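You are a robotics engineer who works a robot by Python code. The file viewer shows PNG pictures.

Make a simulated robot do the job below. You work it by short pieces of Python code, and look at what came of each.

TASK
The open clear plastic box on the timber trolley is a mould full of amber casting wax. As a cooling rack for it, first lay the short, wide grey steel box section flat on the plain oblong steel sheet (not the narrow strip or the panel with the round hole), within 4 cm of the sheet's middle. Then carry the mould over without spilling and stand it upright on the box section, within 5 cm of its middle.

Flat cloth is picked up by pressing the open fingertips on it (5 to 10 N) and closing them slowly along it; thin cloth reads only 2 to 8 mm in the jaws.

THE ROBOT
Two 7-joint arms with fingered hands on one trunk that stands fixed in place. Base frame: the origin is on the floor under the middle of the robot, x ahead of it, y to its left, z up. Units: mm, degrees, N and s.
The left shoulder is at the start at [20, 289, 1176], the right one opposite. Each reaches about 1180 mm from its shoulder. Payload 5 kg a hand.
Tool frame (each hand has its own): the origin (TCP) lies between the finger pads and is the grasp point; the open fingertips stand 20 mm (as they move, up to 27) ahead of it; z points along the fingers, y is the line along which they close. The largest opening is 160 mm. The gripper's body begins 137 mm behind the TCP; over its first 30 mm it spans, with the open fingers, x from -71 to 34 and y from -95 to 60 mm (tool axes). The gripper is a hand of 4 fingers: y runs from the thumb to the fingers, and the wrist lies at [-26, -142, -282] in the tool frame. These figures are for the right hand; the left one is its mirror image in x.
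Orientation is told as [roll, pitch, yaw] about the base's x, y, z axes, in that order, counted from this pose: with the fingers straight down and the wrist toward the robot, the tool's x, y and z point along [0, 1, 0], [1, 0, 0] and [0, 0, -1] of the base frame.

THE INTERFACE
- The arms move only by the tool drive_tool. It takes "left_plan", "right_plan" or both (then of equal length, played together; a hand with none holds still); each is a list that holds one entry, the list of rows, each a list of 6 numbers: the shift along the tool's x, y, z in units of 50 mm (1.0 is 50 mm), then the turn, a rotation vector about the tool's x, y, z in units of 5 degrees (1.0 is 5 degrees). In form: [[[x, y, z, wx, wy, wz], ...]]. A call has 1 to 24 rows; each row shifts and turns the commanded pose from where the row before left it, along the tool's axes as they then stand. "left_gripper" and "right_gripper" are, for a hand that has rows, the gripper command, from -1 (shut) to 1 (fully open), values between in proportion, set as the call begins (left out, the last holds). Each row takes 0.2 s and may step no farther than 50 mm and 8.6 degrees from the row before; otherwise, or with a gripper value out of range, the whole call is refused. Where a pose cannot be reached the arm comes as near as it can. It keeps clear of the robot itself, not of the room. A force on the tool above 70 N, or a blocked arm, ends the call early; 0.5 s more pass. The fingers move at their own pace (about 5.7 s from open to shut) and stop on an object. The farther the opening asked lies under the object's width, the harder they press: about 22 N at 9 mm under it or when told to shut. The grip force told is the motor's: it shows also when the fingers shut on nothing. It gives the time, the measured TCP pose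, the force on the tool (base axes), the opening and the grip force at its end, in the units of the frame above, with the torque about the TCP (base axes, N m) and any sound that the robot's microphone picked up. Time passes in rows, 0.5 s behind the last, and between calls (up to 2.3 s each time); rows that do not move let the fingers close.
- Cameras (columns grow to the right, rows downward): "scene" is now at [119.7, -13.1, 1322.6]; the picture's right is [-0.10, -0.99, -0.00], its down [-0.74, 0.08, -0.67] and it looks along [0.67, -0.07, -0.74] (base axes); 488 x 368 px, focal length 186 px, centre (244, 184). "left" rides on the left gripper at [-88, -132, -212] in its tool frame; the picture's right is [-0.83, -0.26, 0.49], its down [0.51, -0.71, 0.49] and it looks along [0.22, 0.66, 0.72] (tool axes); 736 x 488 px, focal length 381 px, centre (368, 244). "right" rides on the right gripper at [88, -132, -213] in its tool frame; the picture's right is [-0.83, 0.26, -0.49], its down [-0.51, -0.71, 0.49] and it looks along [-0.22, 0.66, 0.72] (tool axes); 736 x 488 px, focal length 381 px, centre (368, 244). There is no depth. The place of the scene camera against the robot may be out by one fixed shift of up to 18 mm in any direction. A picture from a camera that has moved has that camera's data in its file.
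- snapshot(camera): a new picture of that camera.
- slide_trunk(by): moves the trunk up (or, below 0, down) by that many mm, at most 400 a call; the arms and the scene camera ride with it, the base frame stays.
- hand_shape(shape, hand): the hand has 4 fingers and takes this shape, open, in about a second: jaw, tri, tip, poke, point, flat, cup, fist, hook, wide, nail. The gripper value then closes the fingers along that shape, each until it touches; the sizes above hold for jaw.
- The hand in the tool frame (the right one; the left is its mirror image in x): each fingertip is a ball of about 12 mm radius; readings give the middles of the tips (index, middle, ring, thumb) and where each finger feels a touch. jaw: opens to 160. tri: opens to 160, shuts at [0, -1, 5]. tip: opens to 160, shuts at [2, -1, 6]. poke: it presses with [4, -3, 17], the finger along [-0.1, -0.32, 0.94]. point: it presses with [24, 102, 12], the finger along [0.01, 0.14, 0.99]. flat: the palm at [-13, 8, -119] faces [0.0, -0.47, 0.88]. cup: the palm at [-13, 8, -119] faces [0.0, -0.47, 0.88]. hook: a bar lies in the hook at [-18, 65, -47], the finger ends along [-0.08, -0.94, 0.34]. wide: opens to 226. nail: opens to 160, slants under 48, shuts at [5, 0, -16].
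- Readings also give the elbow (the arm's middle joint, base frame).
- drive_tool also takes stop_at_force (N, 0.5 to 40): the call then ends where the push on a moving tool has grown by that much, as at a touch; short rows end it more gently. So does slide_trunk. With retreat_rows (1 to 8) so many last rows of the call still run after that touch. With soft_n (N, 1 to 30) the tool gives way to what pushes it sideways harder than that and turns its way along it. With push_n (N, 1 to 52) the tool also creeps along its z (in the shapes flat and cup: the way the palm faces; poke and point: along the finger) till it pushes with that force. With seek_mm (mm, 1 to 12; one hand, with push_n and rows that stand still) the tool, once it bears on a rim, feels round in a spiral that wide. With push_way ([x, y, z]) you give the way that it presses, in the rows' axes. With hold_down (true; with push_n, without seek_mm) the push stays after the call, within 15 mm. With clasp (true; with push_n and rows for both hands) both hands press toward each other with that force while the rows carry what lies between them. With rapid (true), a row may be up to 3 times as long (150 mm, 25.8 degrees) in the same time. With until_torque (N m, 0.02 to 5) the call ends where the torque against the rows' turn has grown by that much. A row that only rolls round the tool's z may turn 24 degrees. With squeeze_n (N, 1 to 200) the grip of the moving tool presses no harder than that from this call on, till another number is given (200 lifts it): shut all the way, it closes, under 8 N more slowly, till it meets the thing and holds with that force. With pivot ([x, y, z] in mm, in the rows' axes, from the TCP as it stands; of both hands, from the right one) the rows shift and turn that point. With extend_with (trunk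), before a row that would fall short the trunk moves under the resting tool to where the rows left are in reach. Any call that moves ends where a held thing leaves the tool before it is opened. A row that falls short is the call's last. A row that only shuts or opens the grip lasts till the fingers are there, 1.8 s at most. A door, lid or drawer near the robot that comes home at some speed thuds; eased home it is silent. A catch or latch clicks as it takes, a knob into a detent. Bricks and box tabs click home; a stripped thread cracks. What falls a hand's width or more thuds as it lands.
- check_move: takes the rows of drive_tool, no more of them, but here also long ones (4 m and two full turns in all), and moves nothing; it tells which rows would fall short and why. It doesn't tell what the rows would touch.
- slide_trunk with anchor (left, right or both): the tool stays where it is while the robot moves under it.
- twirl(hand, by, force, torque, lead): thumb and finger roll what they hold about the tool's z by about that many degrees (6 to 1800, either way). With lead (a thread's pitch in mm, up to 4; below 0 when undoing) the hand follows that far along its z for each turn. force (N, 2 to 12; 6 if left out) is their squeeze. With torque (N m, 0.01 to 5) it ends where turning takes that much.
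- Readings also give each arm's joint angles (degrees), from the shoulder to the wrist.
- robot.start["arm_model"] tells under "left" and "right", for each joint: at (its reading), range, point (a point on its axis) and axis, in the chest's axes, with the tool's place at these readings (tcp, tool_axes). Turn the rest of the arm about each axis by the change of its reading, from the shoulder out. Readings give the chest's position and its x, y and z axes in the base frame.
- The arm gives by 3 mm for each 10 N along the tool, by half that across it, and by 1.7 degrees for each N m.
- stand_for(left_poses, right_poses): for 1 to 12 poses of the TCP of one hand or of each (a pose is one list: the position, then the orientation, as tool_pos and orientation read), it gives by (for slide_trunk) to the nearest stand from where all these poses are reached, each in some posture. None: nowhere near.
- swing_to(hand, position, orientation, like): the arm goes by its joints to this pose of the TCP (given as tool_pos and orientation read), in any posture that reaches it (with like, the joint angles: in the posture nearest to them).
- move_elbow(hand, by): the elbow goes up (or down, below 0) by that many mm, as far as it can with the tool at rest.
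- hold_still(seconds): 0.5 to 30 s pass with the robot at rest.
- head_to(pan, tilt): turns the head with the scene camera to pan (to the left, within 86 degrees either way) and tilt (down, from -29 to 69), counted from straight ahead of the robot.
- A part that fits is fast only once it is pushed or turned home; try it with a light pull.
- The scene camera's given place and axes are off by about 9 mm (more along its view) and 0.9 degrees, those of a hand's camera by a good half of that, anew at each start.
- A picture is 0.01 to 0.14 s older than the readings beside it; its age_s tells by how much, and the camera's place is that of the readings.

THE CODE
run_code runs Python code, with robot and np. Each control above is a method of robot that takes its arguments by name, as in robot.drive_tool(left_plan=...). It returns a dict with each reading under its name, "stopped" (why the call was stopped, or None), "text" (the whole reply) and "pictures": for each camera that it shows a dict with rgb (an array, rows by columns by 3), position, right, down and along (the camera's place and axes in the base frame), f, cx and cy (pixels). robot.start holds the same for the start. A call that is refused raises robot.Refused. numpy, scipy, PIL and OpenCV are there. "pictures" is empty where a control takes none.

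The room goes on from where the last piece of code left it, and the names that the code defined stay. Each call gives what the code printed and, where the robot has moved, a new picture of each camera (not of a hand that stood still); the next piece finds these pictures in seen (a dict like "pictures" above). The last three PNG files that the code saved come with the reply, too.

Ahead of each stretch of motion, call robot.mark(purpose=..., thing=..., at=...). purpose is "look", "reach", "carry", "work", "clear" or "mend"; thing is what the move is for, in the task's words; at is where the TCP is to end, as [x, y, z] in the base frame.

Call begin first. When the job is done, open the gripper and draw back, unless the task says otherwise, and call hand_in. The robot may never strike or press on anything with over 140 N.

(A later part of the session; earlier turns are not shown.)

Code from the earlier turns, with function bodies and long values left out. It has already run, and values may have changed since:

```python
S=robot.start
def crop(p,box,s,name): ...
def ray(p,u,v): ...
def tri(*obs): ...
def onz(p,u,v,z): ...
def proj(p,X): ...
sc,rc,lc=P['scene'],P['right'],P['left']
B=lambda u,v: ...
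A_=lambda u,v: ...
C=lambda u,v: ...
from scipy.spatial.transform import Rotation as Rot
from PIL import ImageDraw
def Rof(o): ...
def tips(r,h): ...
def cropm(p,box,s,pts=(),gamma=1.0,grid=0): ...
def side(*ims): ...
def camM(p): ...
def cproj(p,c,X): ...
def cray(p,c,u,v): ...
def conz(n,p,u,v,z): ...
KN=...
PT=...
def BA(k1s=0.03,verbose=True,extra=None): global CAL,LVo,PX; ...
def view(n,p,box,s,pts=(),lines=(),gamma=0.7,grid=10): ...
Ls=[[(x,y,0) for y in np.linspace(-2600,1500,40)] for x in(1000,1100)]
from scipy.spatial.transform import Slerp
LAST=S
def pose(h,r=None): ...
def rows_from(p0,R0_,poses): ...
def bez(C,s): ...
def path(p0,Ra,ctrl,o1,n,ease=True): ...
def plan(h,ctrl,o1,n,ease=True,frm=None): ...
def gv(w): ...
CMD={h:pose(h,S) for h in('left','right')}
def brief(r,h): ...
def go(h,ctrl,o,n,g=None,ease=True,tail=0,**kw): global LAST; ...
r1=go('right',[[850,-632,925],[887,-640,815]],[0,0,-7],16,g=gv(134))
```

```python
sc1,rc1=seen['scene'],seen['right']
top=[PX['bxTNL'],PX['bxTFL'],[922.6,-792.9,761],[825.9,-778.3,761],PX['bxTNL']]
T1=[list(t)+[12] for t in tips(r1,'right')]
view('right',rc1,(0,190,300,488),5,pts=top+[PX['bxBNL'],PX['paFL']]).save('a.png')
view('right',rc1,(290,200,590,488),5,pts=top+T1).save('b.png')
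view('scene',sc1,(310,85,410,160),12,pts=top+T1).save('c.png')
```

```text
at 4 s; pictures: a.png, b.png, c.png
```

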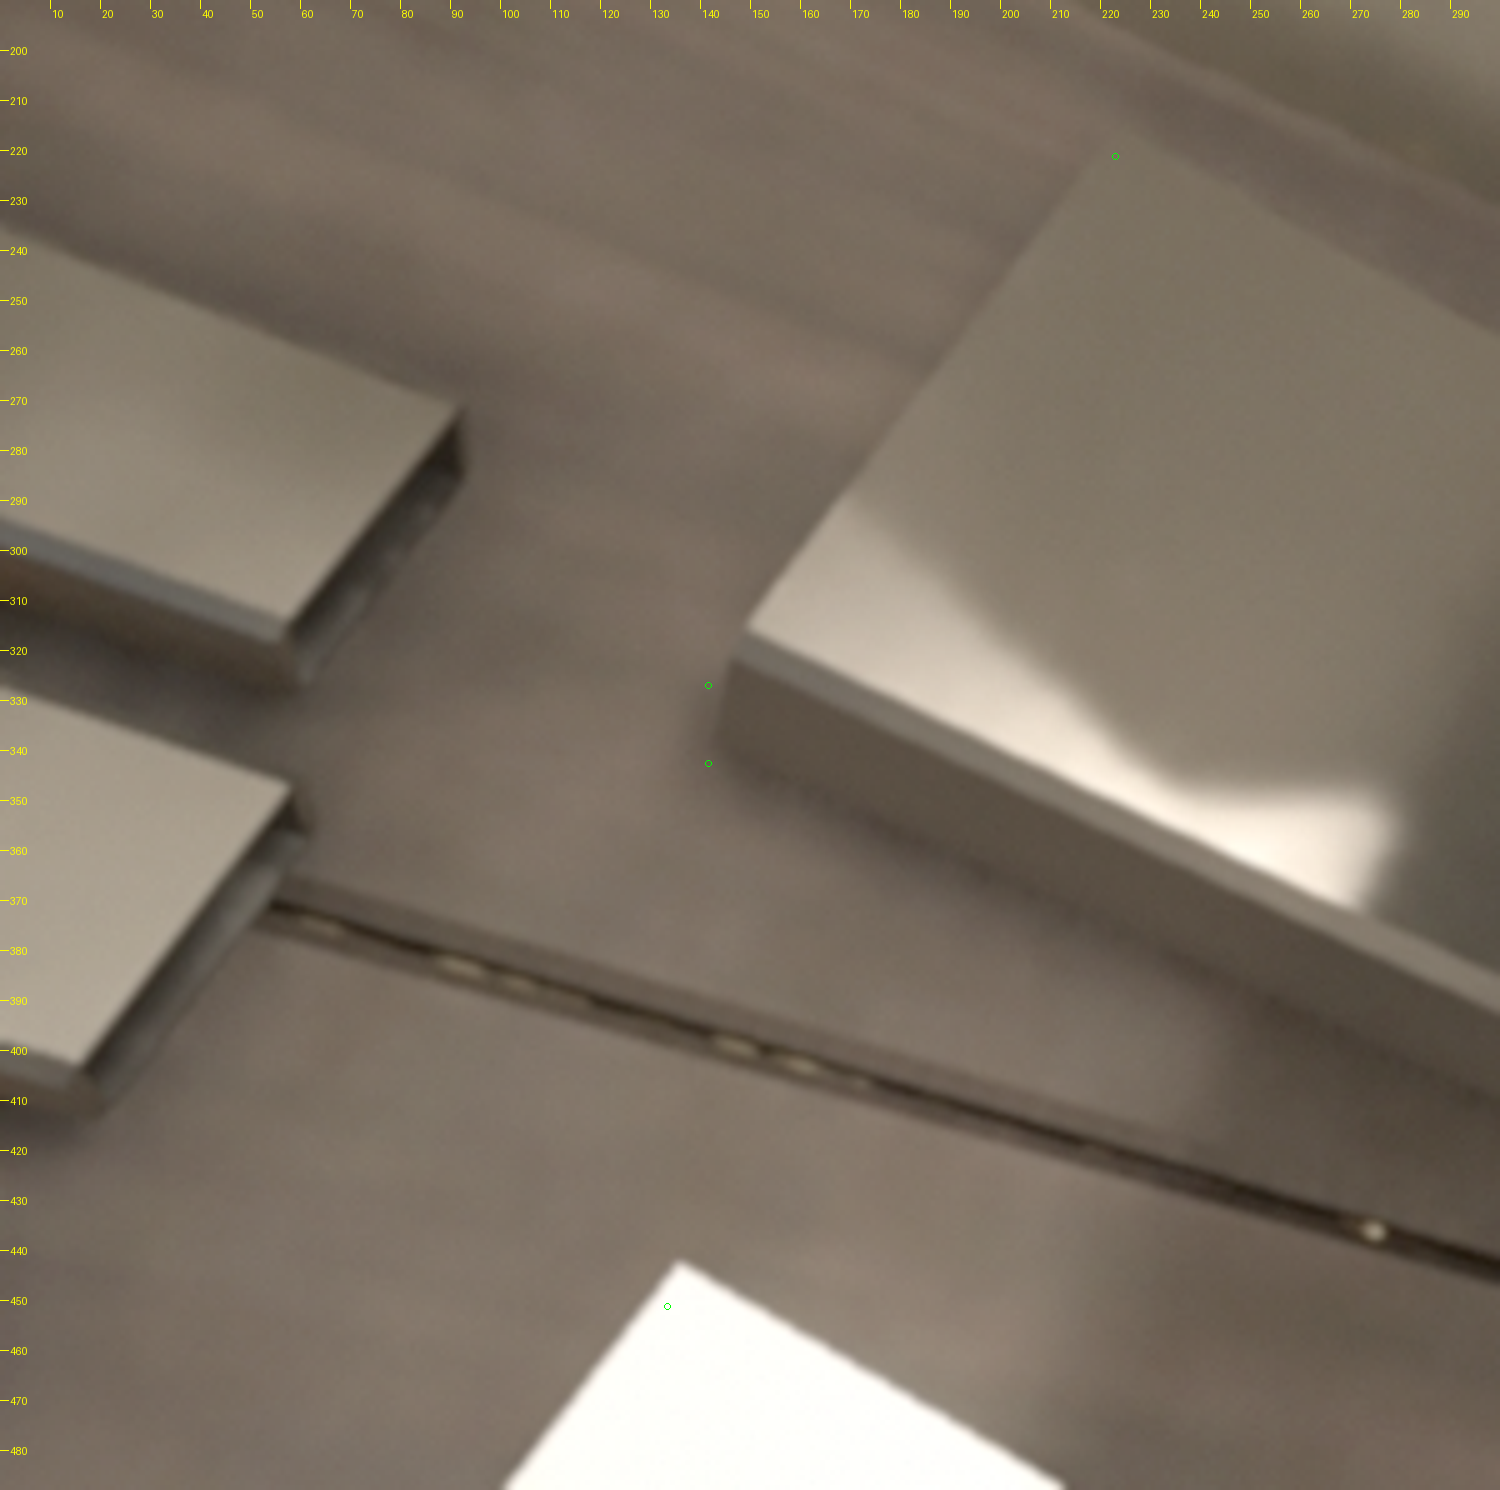

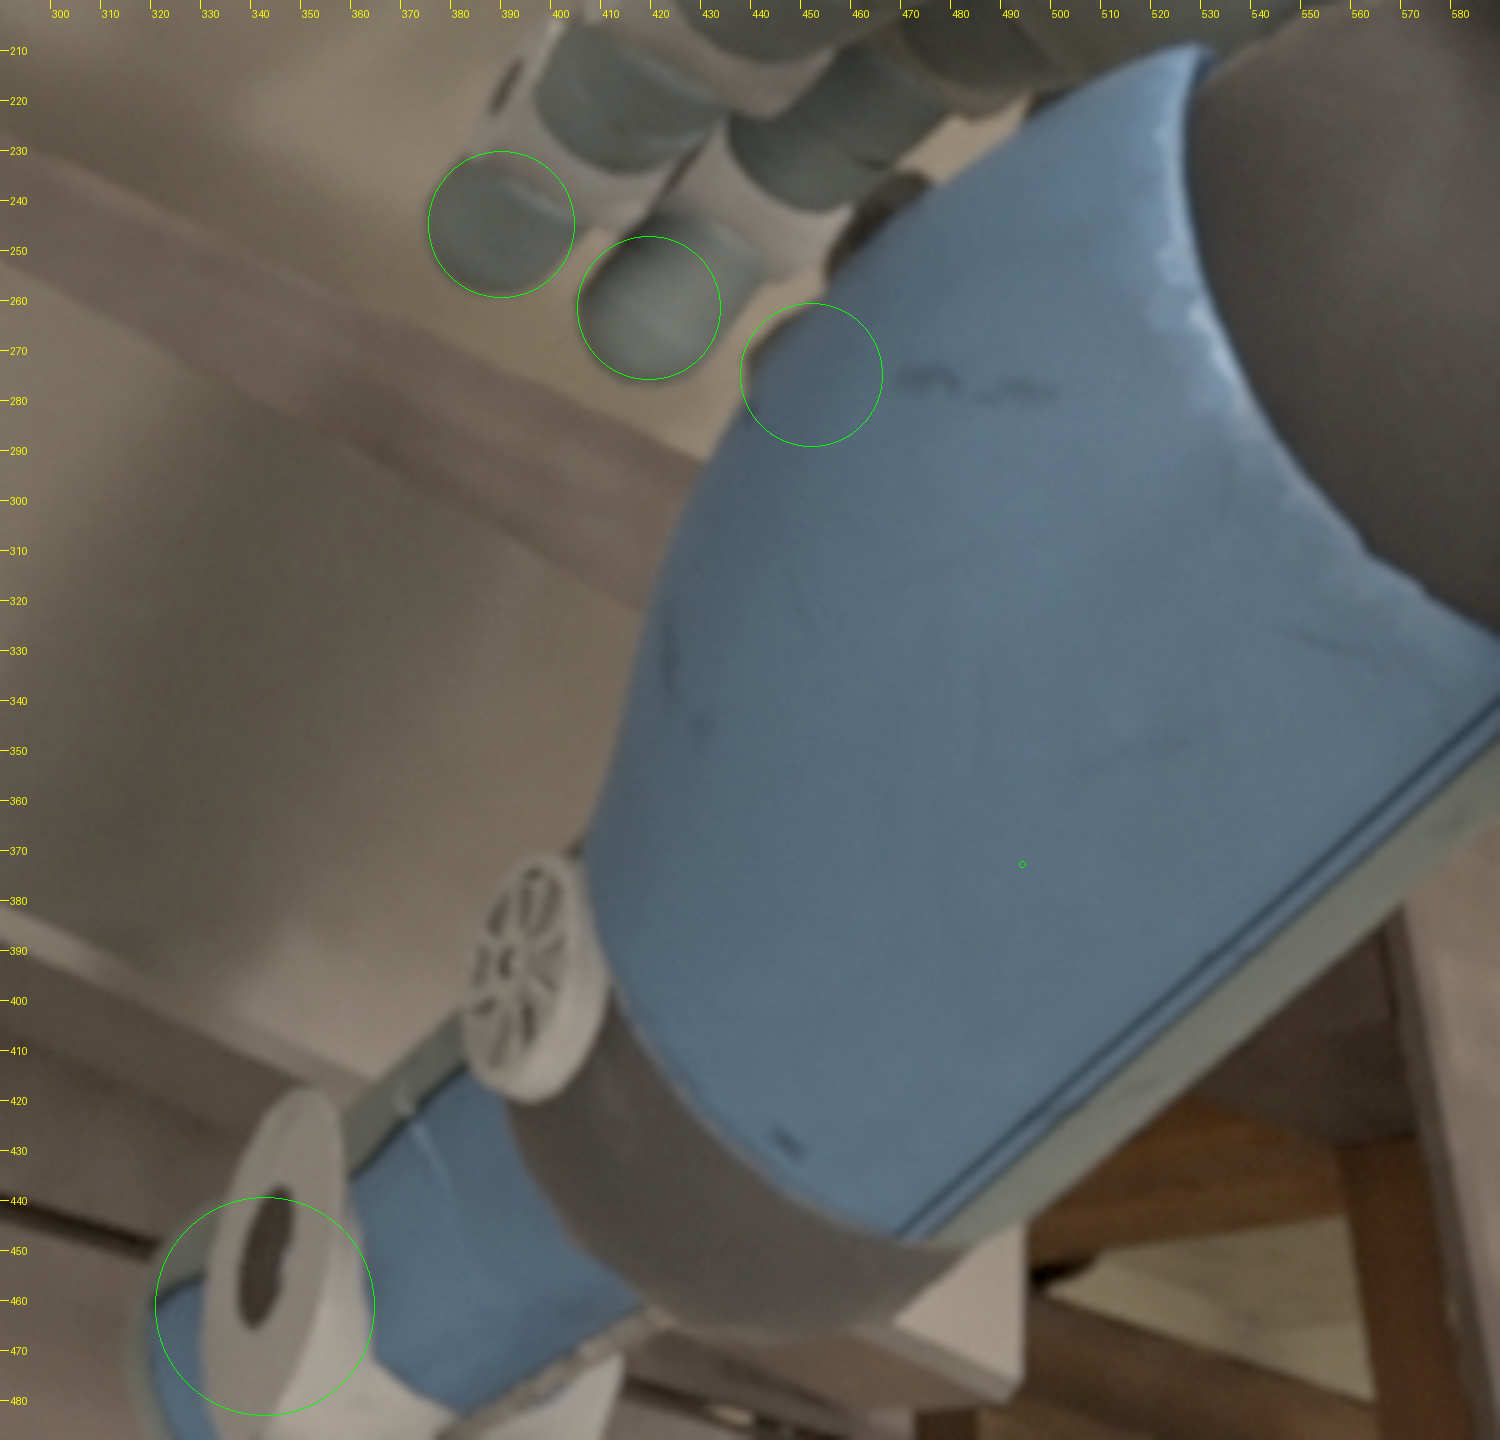

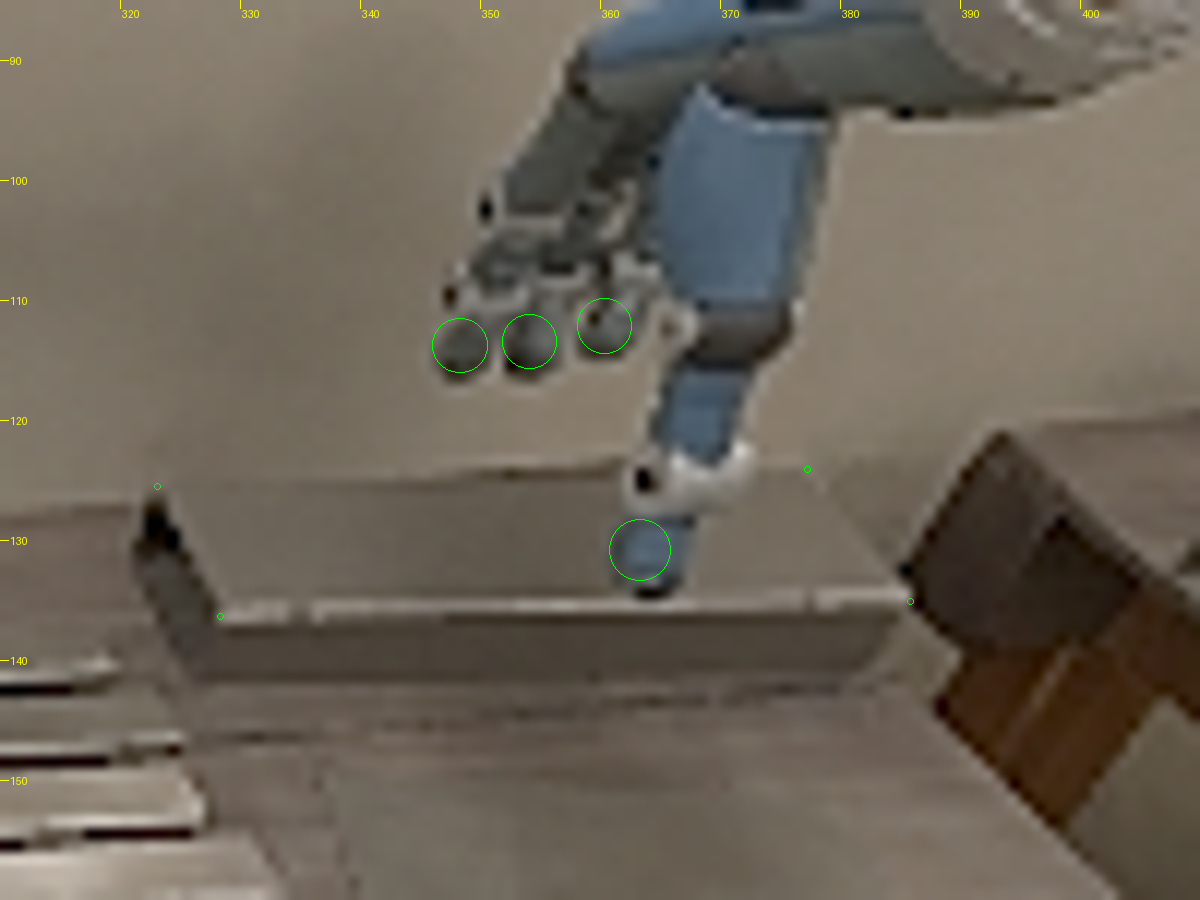

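```python
t1=tips(r1,'right')
KN+=[('right',rc1,t1[0],(389.3,244.5),1.5),('right',rc1,t1[1],(419.7,262.3),1.5),
('scene',sc1,t1[0],(348.3,114.2),.6),('scene',sc1,t1[1],(354,114.1),.6),('scene',sc1,t1[2],(360.3,112.6),.6),('scene',sc1,t1[3],(363.7,131.7),.8)]
PT['paFL'][1].append(('right',rc1,135.8,442))
PT['bxTNL'][1].append(('right',rc1,147.7,318.5))
PT['bxTFL'][1].append(('right',rc1,223,217.5))
PT['bxBNL'][1].append(('right',rc1,143.5,339))
PT['bxTNR']=('b',[('scene',sc,385.6,135.3),('scene',sc1,385.3,134.8),('right',rc1,493,478)])
PT['b5N']=('r',[('right',rc,295,186),('right',rc1,56.5,316.5)])
PT['b5F']=('r',[('right',rc,303,173),('right',rc1,92,271)])
PT['b4N']=('r',[('right',rc,288.3,210.3),('right',rc1,14.5,404.5)])
PT['b4F']=('r',[('right',rc,297.5,194.5),('right',rc1,58.5,347)])
BA()
zb=LVo['b']
for uv in[(149.3,315.2),(146,321.5),(300,393),(300,386),(491,480.5),(494.5,475),(494.8,446),(223,217.5),(300,257),(419,322.5),(186,263)]:
    print(uv,conz('right',rc1,*uv,zb))
```

```text
cost 15.220156409913418 165 max 1.6117277446744511
scene [ 1.961  6.74  19.077 -0.884 -0.704  1.128 -0.005]
right [-3.824 -0.106  5.088  0.521 -0.039  0.208  0.009]
left [-1.431  4.484 -0.929 -0.404 -0.096  0.029 -0.01 ]
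{'t': np.float64(723.2), 'b': np.float64(757.6), 'r': np.float64(744.0)} [3.2 3.4 3.3]
shFR [ 638.6 -406.7  723.2] [[-0.0, -0.1], [-0.0, 0.1]]
shNR [ 528.9 -404.7  723.1] [[0.5, 0.1], [-0.2, -0.4]]
paFL [ 804.4 -531.6  723.3] [[-0.8, 0.3], [0.5, -0.3], [0.1, 0.2]]
paNL [ 485.  -454.2  723.1] [[0.3, 0.0], [-0.2, -0.2]]
hole [ 599.6 -585.2  723.4] [[-0.1, 0.4], [0.2, -0.1]]
seam [ 644.8 -492.1  723.3] [[-0.3, -0.3], [0.0, 0.4]]
shFL [645.1  -5.4 723.2] [[0.0, -0.1], [0.0, 0.1]]
bxTNL [ 865.4 -505.   757.4] [[-0.1, -0.2], [0.8, -0.0], [-0.2, 0.1]]
bxTFL [ 960.  -515.2  757.9] [[-0.3, 0.2], [-0.6, 0.5], [0.3, -0.1]]
bxBNL [ 863.5 -505.6  723.3] [[0.2, 0.1], [-0.1, 0.7], [-0.1, -0.3]]
b1N [ 662.9 -459.1  744.3] [[-0.3, 0.3], [0.3, 0.1]]
b1F [ 699.7 -460.7  744. ] [[0.0, -0.1], [-0.0, 0.0]]
b2N [ 710.7 -469.9  743.9] [[0.2, 0.0], [-0.1, -0.2]]
b2F [ 745.1 -469.9  744.2] [[-0.5, 0.0], [0.2, 0.4]]
b3N [ 755.2 -459.8  743.9] [[0.1, -0.2], [-0.2, 0.0]]
bxTNR [ 837.2 -787.6  757.4] [[-0.2, -0.4], [0.4, -0.0], [-0.2, 0.1]]
b5N [ 853.5 -459.3  743.9] [[-0.0, -0.7], [0.1, 0.2]]
b5F [ 887.4 -459.5  743.9] [[0.4, -0.6], [-0.1, 0.2]]
b4N [ 805.1 -469.2  743.9] [[-0.3, -1.0], [0.1, 0.2]]
b4F [ 837.9 -469.9  744.2] [[-0.2, 0.8], [0.0, -0.2]]
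(149.3, 315.2) [ 867.7 -504.9  757.6]
(146, 321.5) [ 863.3 -505.2  757.6]
(300, 393) [ 851.7 -614.3  757.6]
(300, 386) [ 856.2 -613.   757.6]
(491, 480.5) [ 835.1 -785.4  757.6]
(494.5, 475) [ 839.7 -789.4  757.6]
(494.8, 446) [ 861.4 -791.2  757.6]
(223, 217.5) [ 960.1 -515.   757.6]
(300, 257) [ 955.7 -583.4  757.6]
(419, 322.5) [ 943.5 -706.3  757.6]
(186, 263) [ 911.  -508.2  757.6]
at 4 s; pictures: none, as the robot has not moved
```

```python
robot.mark(purpose='reach',thing='grey steel box section',at=[899,-644,746])
r2=go('right',[[901,-644,800],[899,-644,785],[899,-644,746]],[0,0,-5.7],8,stop_at_force=6)
```

```text
t 8.0 stopped None
  right_tool_pos: [897.8, -642.2, 747.9]
  right_orientation: [-0.3, 0.0, -5.7]
  right_ft_force: [-0.1, 0.0, 1.2]
  right_wrist_torque: [0.02, 0.02, 0.02]
  right_gripper_width: 135.6
  right_grip_force: 0.0
  right_shape: jaw
  right_fingertips: [[10.3, 78.7, 6.4], [-18.8, 79.4, 5.7], [-48.1, 80.3, 0.0], [0.0, -80.0, 4.6]]
  right_joint angles: [96.2, 12.0, -44.2, 44.5, -94.8, 39.0, 117.9]
  right_elbow: [451.8, -403.3, 1199.8]
  right joints allow a turn about the tool's z of: [30.0, -20.0]
  trunk travel left (down, up): [-178.0, 512.0]
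  chest position: [9.8, -2.7, 1175.7]
at 8 s; pictures: scene, right
```

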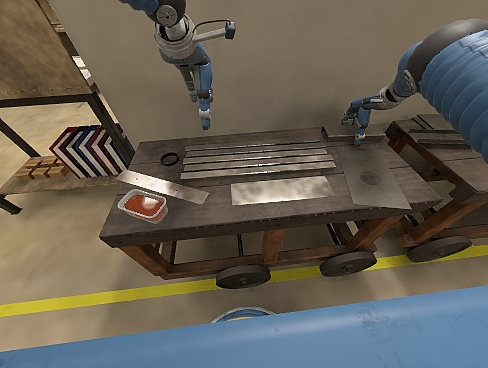

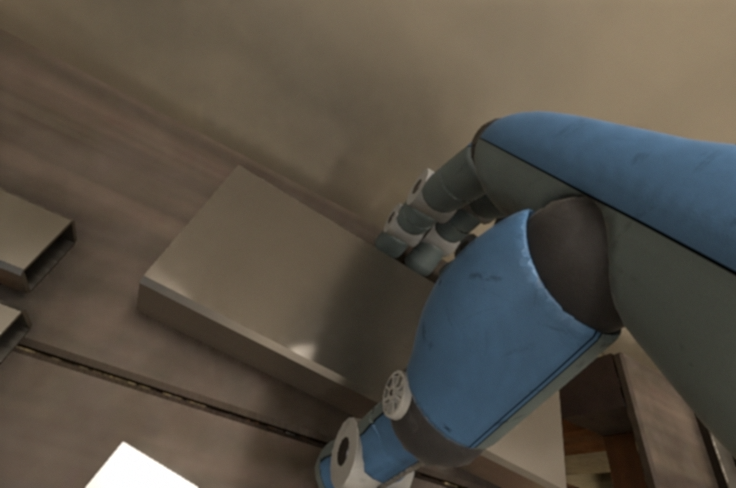

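```python
sc2,rc2=seen['scene'],seen['right']
def grip(h,g,n=1,**kw):
    global LAST
    r=robot.drive_tool(**{h+'_plan':[[[0.]*6]*n],h+'_gripper':g},**kw);LAST=r;brief(r,h);return r
r3=grip('right',-1,n=8)
```

```text
t 11.8 stopped None
  right_tool_pos: [897.9, -642.5, 748.0]
  right_orientation: [-0.1, 0.2, -5.6]
  right_ft_force: [1.3, -0.6, -0.1]
  right_mean force: [0.7, -0.22, 0.1]
  right_wrist_torque: [0.02, 0.08, 0.07]
  right_gripper_width: 95.2
  right_grip_force: 22.1
  right_shape: jaw
  right_fingertips: [[10.6, 62.1, 6.2], [-19.3, 62.0, 6.7], [-48.2, 61.3, -0.5], [0.9, -57.6, 5.1]]
  right_touch: [[10.6, 53.4, 5.6], [-18.8, 52.7, 5.6], [-48.3, 52.4, 0.0], [1.1, -46.5, 4.7]]
  right_joint angles: [96.1, 12.1, -44.3, 44.2, -95.0, 39.3, 118.1]
  right_elbow: [453.9, -406.0, 1197.8]
  right joints allow a turn about the tool's z of: [30.0, -20.0]
  trunk travel left (down, up): [-178.0, 512.0]
  chest position: [10.0, -2.9, 1175.7]
at 12 s; pictures: scene, right
```

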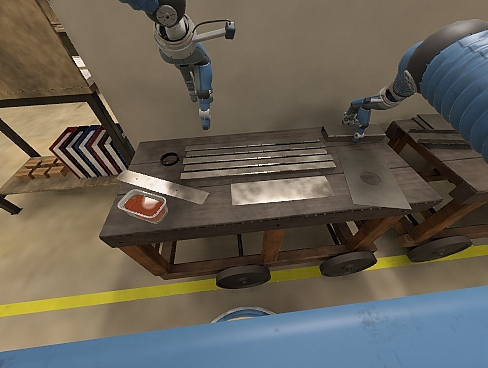

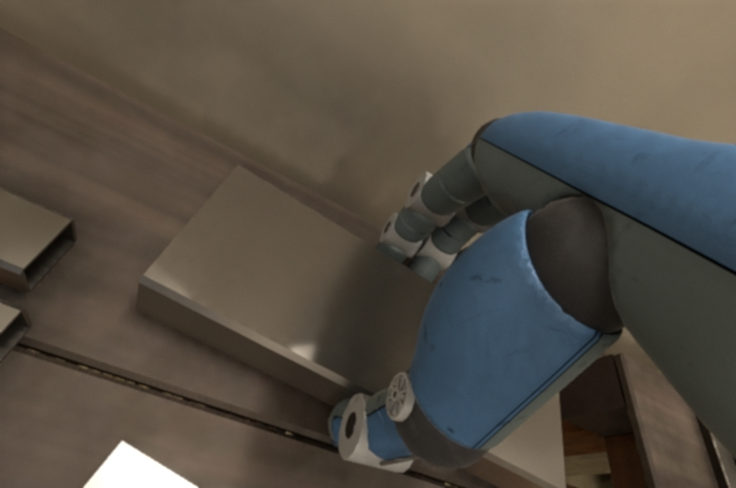

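```python
rc3=seen['right']
SH=np.array([PX['shFR'],PX['shNR'],conz('scene',sc,232.3,205.2,LVo['t']),PX['shFL']]);print(SH,SH.mean(0))
robot.mark(purpose='carry',thing='grey steel box section',at=[584,-196,749])
r4=go('right',[[899,-644,770],[896,-642,790]],[0,0,-5.7],6)
```

```text
[[ 638.59734878 -406.67353585  723.20583597]
 [ 528.8546156  -404.65494587  723.05577304]
 [ 537.           -3.3         723.2       ]
 [ 645.14242091   -5.35568077  723.16793124]] [ 587.39859632 -204.99604062  723.15738506]
t 13.4 stopped stopped in row 6 (right hand): the held thing left the tool; the commanded pose is now the measured one
  right_tool_pos: [894.6, -643.3, 793.3]
  right_orientation: [0.0, 0.2, -5.8]
  right_ft_force: [0.7, -0.4, -1.0]
  right_wrist_torque: [0.02, 0.0, 0.04]
  right_gripper_width: 54.9
  right_grip_force: 0.1
  right_shape: jaw
  right_fingertips: [[9.5, 39.9, 7.3], [-19.1, 46.0, 7.2], [-47.9, 51.8, 0.6], [-0.1, -37.8, 5.2]]
  right_joint angles: [101.4, 11.0, -44.1, 48.7, -97.8, 40.2, 118.1]
  right_elbow: [455.1, -399.3, 1237.4]
  right joints allow a turn about the tool's z of: [30.0, -20.0]
  trunk travel left (down, up): [-176.0, 514.0]
  chest position: [10.5, -3.9, 1174.0]
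  stopped in row 6 (right hand): the held thing left the tool; the commanded pose is now the measured one
at 14 s; pictures: scene, right
```

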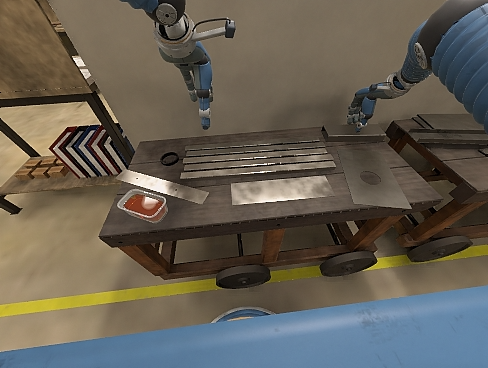

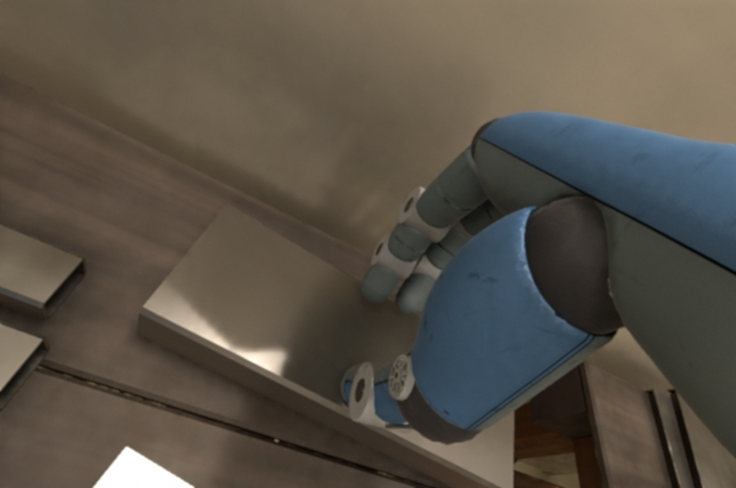

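```python
sc4,rc4=seen['scene'],seen['right']
print(r4['text'])
print(r4['pictures'].keys())
top=[[863.3,-505.2,zb],[961.5,-515,zb],[933.4,-799,zb],[835,-789,zb],[863.3,-505.2,zb]]
view('right',rc3,(0,120,620,488),2,lines=[top],grid=20).save('a.png')
view('right',r4['pictures']['right'],(0,120,620,488),2,lines=[top],grid=20).save('b.png')
view('right',rc4,(100,180,560,488),3,lines=[top],grid=20).save('c.png')
```

```text
t: 13.4
left_tool_pos: [750.8, 48.3, 996.6]
left_orientation: [0.1, 0.2, 0.1]
left_ft_force: [-0.1, 0.0, 0.4]
left_wrist_torque: [0.03, -0.01, 0.01]
left_gripper_width: 159.6
left_grip_force: 0.1
left_shape: jaw
left_fingertips: [[-10.7, 91.1, 5.1], [19.0, 92.4, 6.1], [48.1, 93.2, 0.3], [-0.4, -92.8, 3.5]]
left_joint angles: [136.7, 9.8, 40.0, 96.7, 96.3, 41.2, -100.2]
left_elbow: [344.4, 344.5, 1480.8]
right_tool_pos: [894.6, -643.3, 793.3]
right_orientation: [0.0, 0.2, -5.8]
right_ft_force: [0.7, -0.4, -1.0]
right_wrist_torque: [0.02, 0.0, 0.04]
right_gripper_width: 54.9
right_grip_force: 0.1
right_shape: jaw
right_fingertips: [[9.5, 39.9, 7.3], [-19.1, 46.0, 7.2], [-47.9, 51.8, 0.6], [-0.1, -37.8, 5.2]]
right_joint angles: [101.4, 11.0, -44.1, 48.7, -97.8, 40.2, 118.1]
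right_elbow: [455.1, -399.3, 1237.4]
right joints allow a turn about the tool's z of: [30.0, -20.0]
trunk travel left (down, up): [-176.0, 514.0]
chest position: [10.5, -3.9, 1174.0]
chest axes: [[1.0, -0.0001, -0.0094], [0.0001, 1.0, 0.0028], [0.0094, -0.0028, 1.0]]
head pan, tilt: [-6.0, 47.3]
stopped in row 6 (right hand): the held thing left the tool; the commanded pose is now the measured one
dict_keys([])
Traceback (most recent call last):
  File "code14", line 7, in <module>
    view('right',r4['pictures']['right'],(0,120,620,488),2,lines=[top],grid=20).save('b.png')
                 ~~~~~~~~~~~~~~^^^^^^^^^
KeyError: 'right'
at 14 s; pictures: a.png
```

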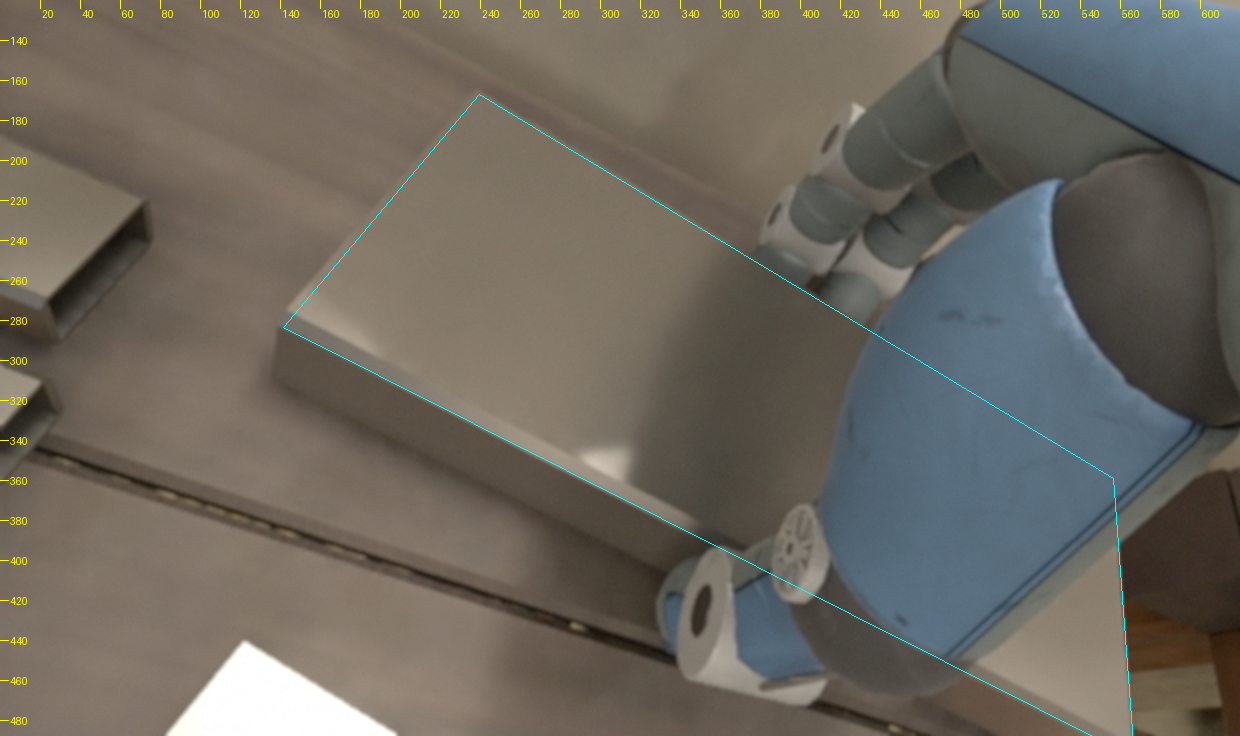

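```python
view('right',rc4,(100,180,560,488),3,lines=[top],pts=[PX['paFL']],grid=20).save('c.png')
view('scene',sc4,(310,85,410,160),12,pts=top).save('b.png')
s=robot.snapshot('right');print(s['text'])
```

```text
Traceback (most recent call last):
  File "code15", line 4, in <module>
    s=robot.snapshot('right');print(s['text'])
TypeError: Robot.__getattr__.<locals>.call() takes 0 positional arguments but 1 was given
at 14 s; pictures: c.png, b.png
```

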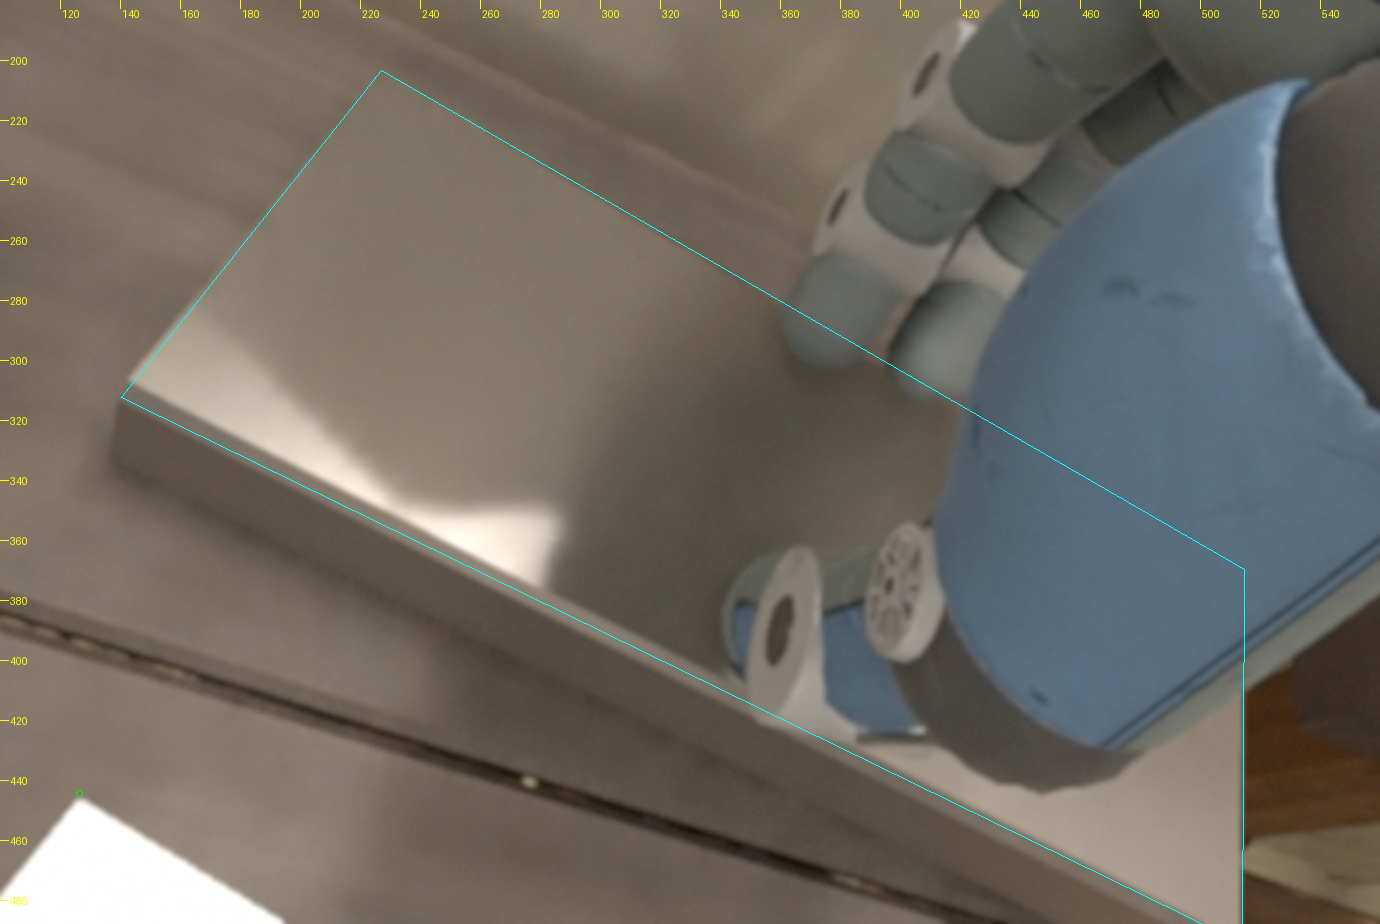

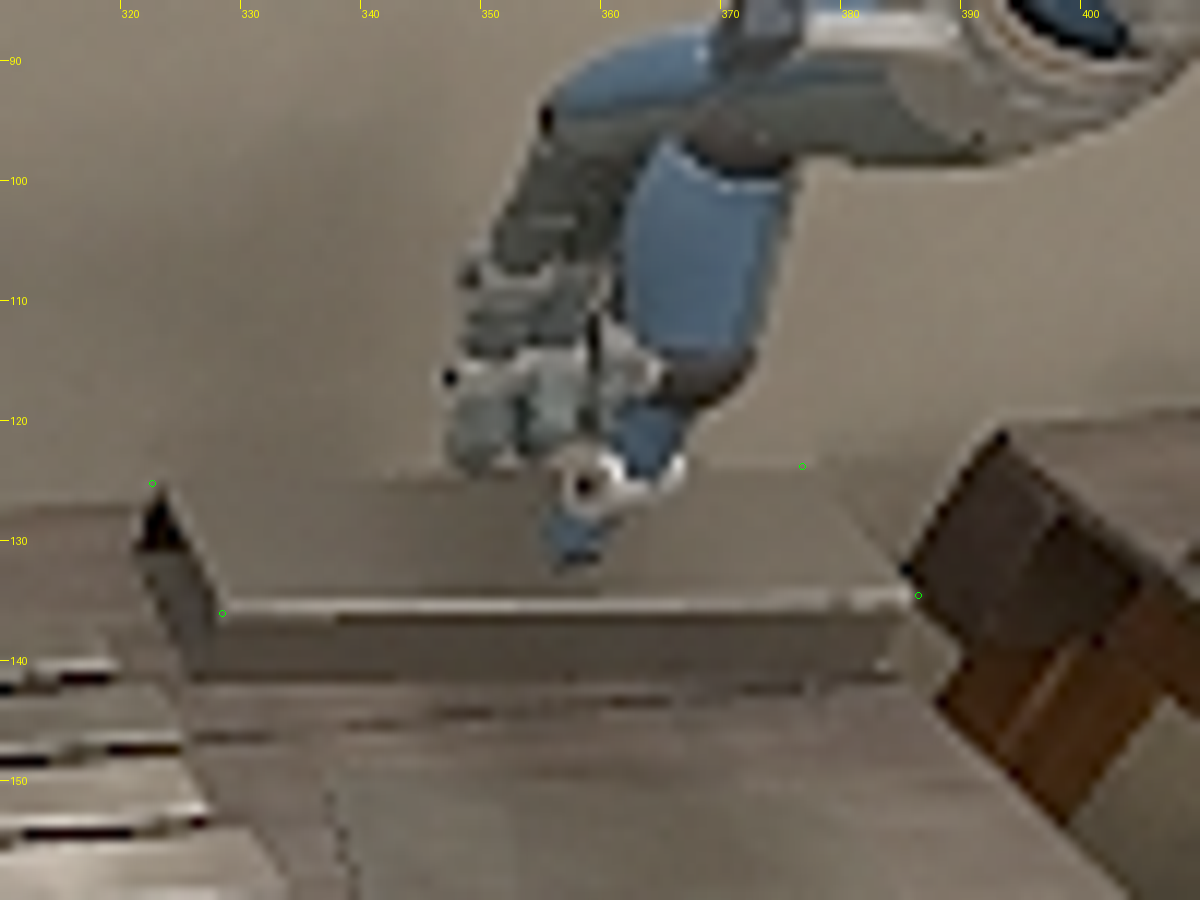

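```python
robot.mark(purpose='mend',thing='grey steel box section',at=[900,-651,742])
r5=go('right',[[900,-651.5,784]],[0,0,-5.7],11,g=gv(124))
if r5['right_gripper_width']>116:
    r5=go('right',[[900.5,-652,740]],[0,0,-5.7],10,stop_at_force=4)
```

```text
t 17.8 stopped None
  right_tool_pos: [899.7, -651.7, 782.4]
  right_orientation: [0.0, 0.2, -5.7]
  right_ft_force: [0.5, 0.4, 0.5]
  right_wrist_torque: [0.02, 0.0, -0.01]
  right_gripper_width: 124.9
  right_grip_force: 0.0
  right_shape: jaw
  right_fingertips: [[10.9, 73.4, 6.6], [-19.2, 74.2, 6.3], [-48.1, 74.8, 2.0], [-0.6, -76.4, 5.7]]
  right_joint angles: [99.1, 12.4, -44.7, 44.7, -98.3, 40.8, 120.2]
  right_elbow: [452.1, -408.3, 1219.2]
  right joints allow a turn about the tool's z of: [30.0, -10.0]
  trunk travel left (down, up): [-176.0, 514.0]
  chest position: [10.3, -3.7, 1174.0]
t 20.3 stopped None
  right_tool_pos: [901.6, -651.7, 739.5]
  right_orientation: [-0.2, 0.1, -5.7]
  right_ft_force: [-1.0, 0.3, 3.1]
  right_wrist_torque: [-0.07, -0.21, 0.04]
  right_gripper_width: 124.3
  right_grip_force: 0.0
  right_shape: jaw
  right_fingertips: [[10.9, 73.4, 6.6], [-19.4, 73.2, 5.5], [-48.1, 74.8, 2.0], [-0.6, -76.4, 5.7]]
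  right_touch: [-, [-12.7, 73.7, 19.7], -, -]
  right_joint angles: [94.9, 13.5, -43.4, 41.4, -96.5, 38.9, 119.5]
  right_elbow: [449.3, -416.8, 1184.6]
  right joints allow a turn about the tool's z of: [30.0, -10.0]
  trunk travel left (down, up): [-176.0, 514.0]
  chest position: [9.9, -2.8, 1173.3]
at 20 s; pictures: scene, right
```

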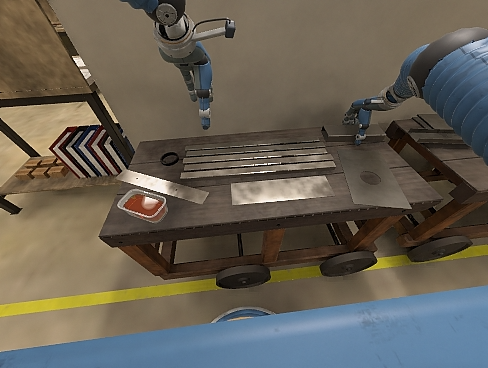

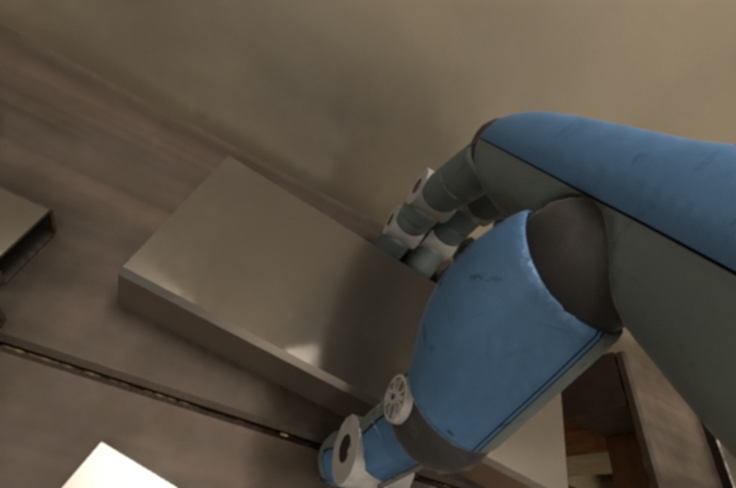

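```python
rc5=seen['right']
r6=go('right',[[900,-652,741.3]],[0,0,-5.7],2,g=-1,tail=9)
robot.mark(purpose='carry',thing='grey steel box section',at=[587,-205,743])
r7=go('right',[[900,-652,753]],[0,0,-5.7],6,ease=False,tail=2)
```

```text
t 24.3 stopped None
  right_tool_pos: [901.2, -651.3, 739.4]
  right_orientation: [0.1, -0.1, -5.5]
  right_ft_force: [0.3, -0.5, 3.2]
  right_mean force: [0.38, -0.04, 2.77]
  right_wrist_torque: [0.01, -0.24, 0.12]
  right_gripper_width: 92.4
  right_grip_force: 22.3
  right_shape: jaw
  right_fingertips: [[10.4, 56.7, 5.9], [-19.3, 56.8, 6.5], [-49.6, 56.8, -0.3], [0.2, -63.5, 5.0]]
  right_touch: [[11.8, 50.6, 8.3], [-18.7, 49.2, 10.1], [-47.9, 46.4, 0.0], [1.0, -53.0, 5.1]]
  right_joint angles: [95.1, 13.6, -43.1, 41.8, -96.2, 38.9, 118.7]
  right_elbow: [451.4, -417.5, 1189.3]
  right joints allow a turn about the tool's z of: [30.0, -10.0]
  trunk travel left (down, up): [-176.0, 514.0]
  chest position: [10.1, -2.9, 1173.3]
t 26.2 stopped None
  right_tool_pos: [898.6, -650.7, 746.0]
  right_orientation: [-0.2, 0.2, -5.7]
  right_ft_force: [-0.6, 0.2, -16.3]
  right_mean force: [-0.26, -0.28, -16.14]
  right_wrist_torque: [-0.02, -0.07, 0.01]
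  right_gripper_width: 92.2
  right_grip_force: 21.9
  right_shape: jaw
  right_fingertips: [[10.4, 56.7, 5.9], [-19.3, 56.8, 6.5], [-49.6, 56.8, -0.3], [0.2, -63.5, 5.0]]
  right_touch: [[10.4, 47.8, 6.5], [-19.7, 47.5, 6.2], [-48.1, 46.3, 0.7], [0.3, -52.6, 5.1]]
  right_joint angles: [96.2, 12.9, -43.5, 43.4, -96.3, 39.1, 118.6]
  right_elbow: [450.6, -412.3, 1194.8]
  right joints allow a turn about the tool's z of: [30.0, -10.0]
  trunk travel left (down, up): [-176.0, 514.0]
  chest position: [13.5, -4.2, 1173.2]
at 26 s; pictures: scene, right
```

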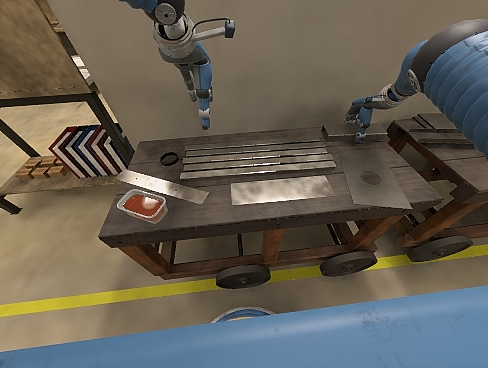

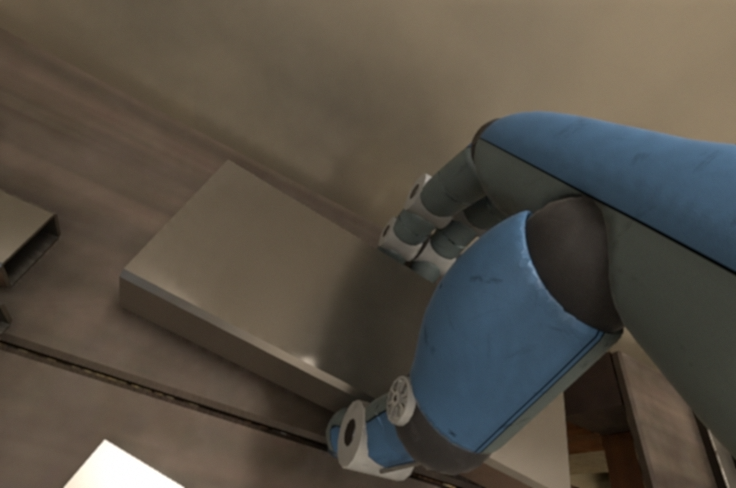

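```python
rc7=seen['right'];sc7=seen['scene']
top=np.array(top,float)
up=top+np.array(r7['right_tool_pos'])-np.array(r6['right_tool_pos'])
def panels(p,lines):
    return side(view('right',p,(100,245,170,325),6,lines=lines),view('right',p,(195,135,265,215),6,lines=lines),view('right',p,(520,408,590,488),6,lines=lines))
panels(rc5,[top]).save('a.png');panels(rc7,[top]).save('b.png');panels(rc7,[up]).save('c.png')
```

```text
at 26 s; pictures: a.png, b.png, c.png
```

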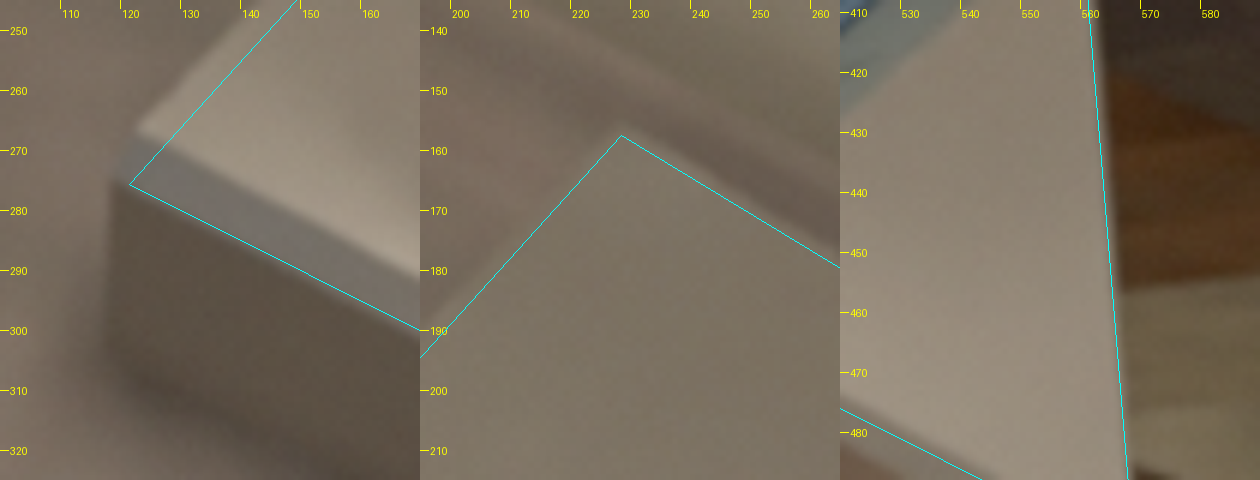

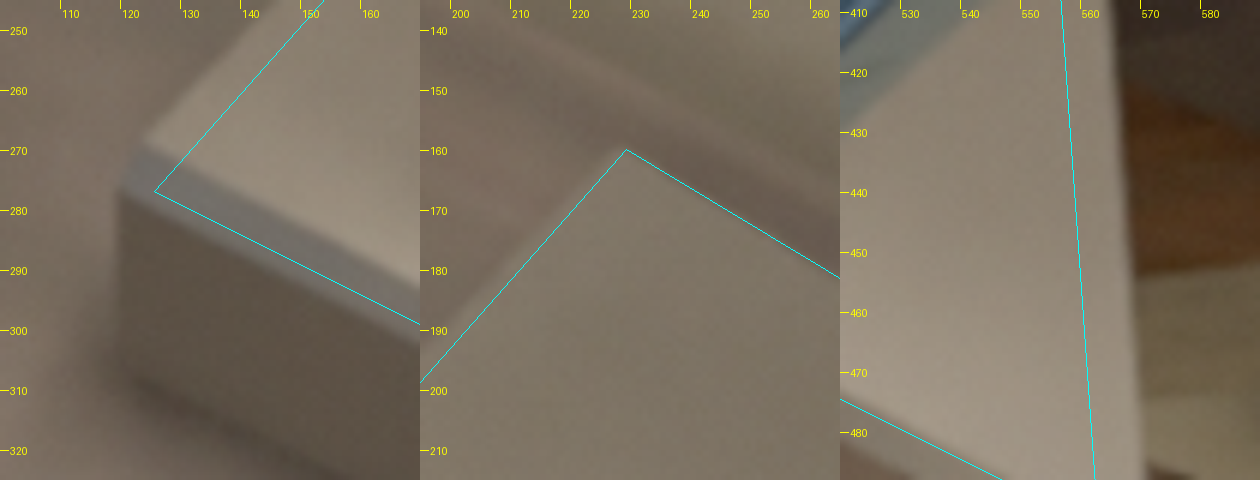

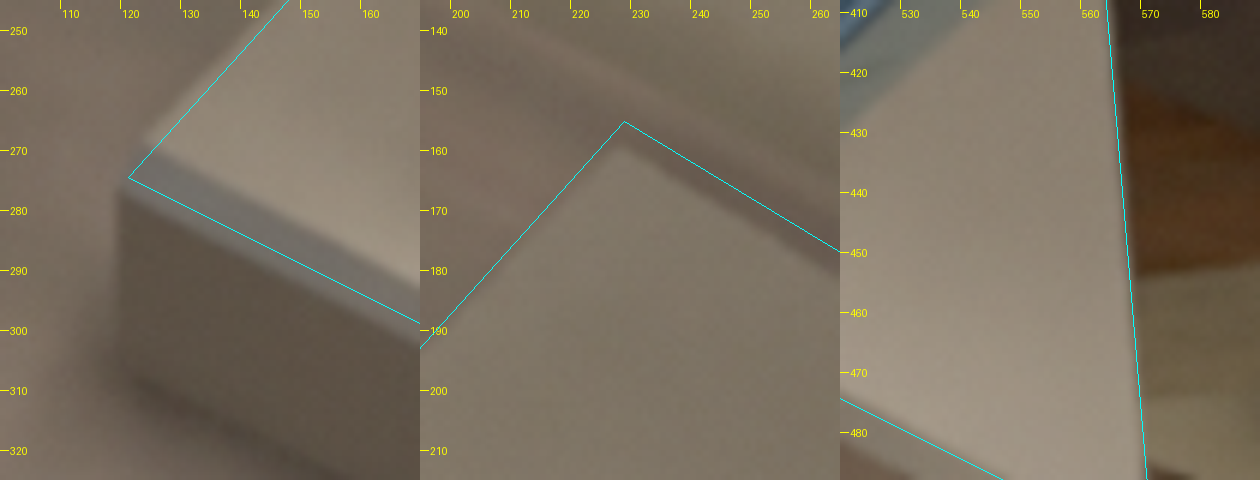

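```python
r8=go('right',[[900,-652,775],[890,-650,795]],[0,0,-5.7],9)
```

```text
t 28.0 stopped stopped in row 7 (right hand): the held thing left the tool; the commanded pose is now the measured one
  right_tool_pos: [893.2, -649.8, 789.1]
  right_orientation: [-0.1, -0.1, -5.7]
  right_ft_force: [-1.1, 0.3, 0.3]
  right_wrist_torque: [-0.01, 0.0, -0.01]
  right_gripper_width: 49.3
  right_grip_force: 0.2
  right_shape: jaw
  right_fingertips: [[9.5, 34.9, 6.6], [-19.7, 40.0, 6.1], [-48.0, 46.0, -0.1], [0.9, -36.8, 5.2]]
  right_joint angles: [100.6, 11.5, -44.8, 47.9, -96.6, 40.6, 117.6]
  right_elbow: [450.2, -399.8, 1231.4]
  right joints allow a turn about the tool's z of: [30.0, -20.0]
  trunk travel left (down, up): [-176.0, 514.0]
  chest position: [10.9, -3.0, 1173.2]
  stopped in row 7 (right hand): the held thing left the tool; the commanded pose is now the measured one
at 28 s; pictures: scene, right
```

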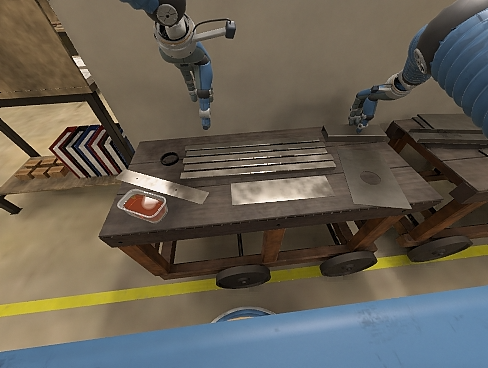

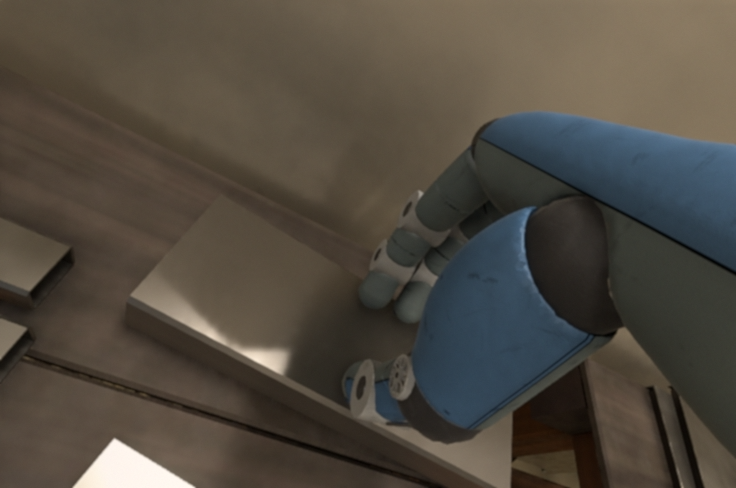

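```python
rc8=seen['right'];sc8=seen['scene']
panels(rc7,[]).save('a.png');panels(rc8,[]).save('b.png')
view('scene',sc8,(310,85,410,160),10).save('c.png')
```

```text
at 28 s; pictures: a.png, b.png, c.png
```

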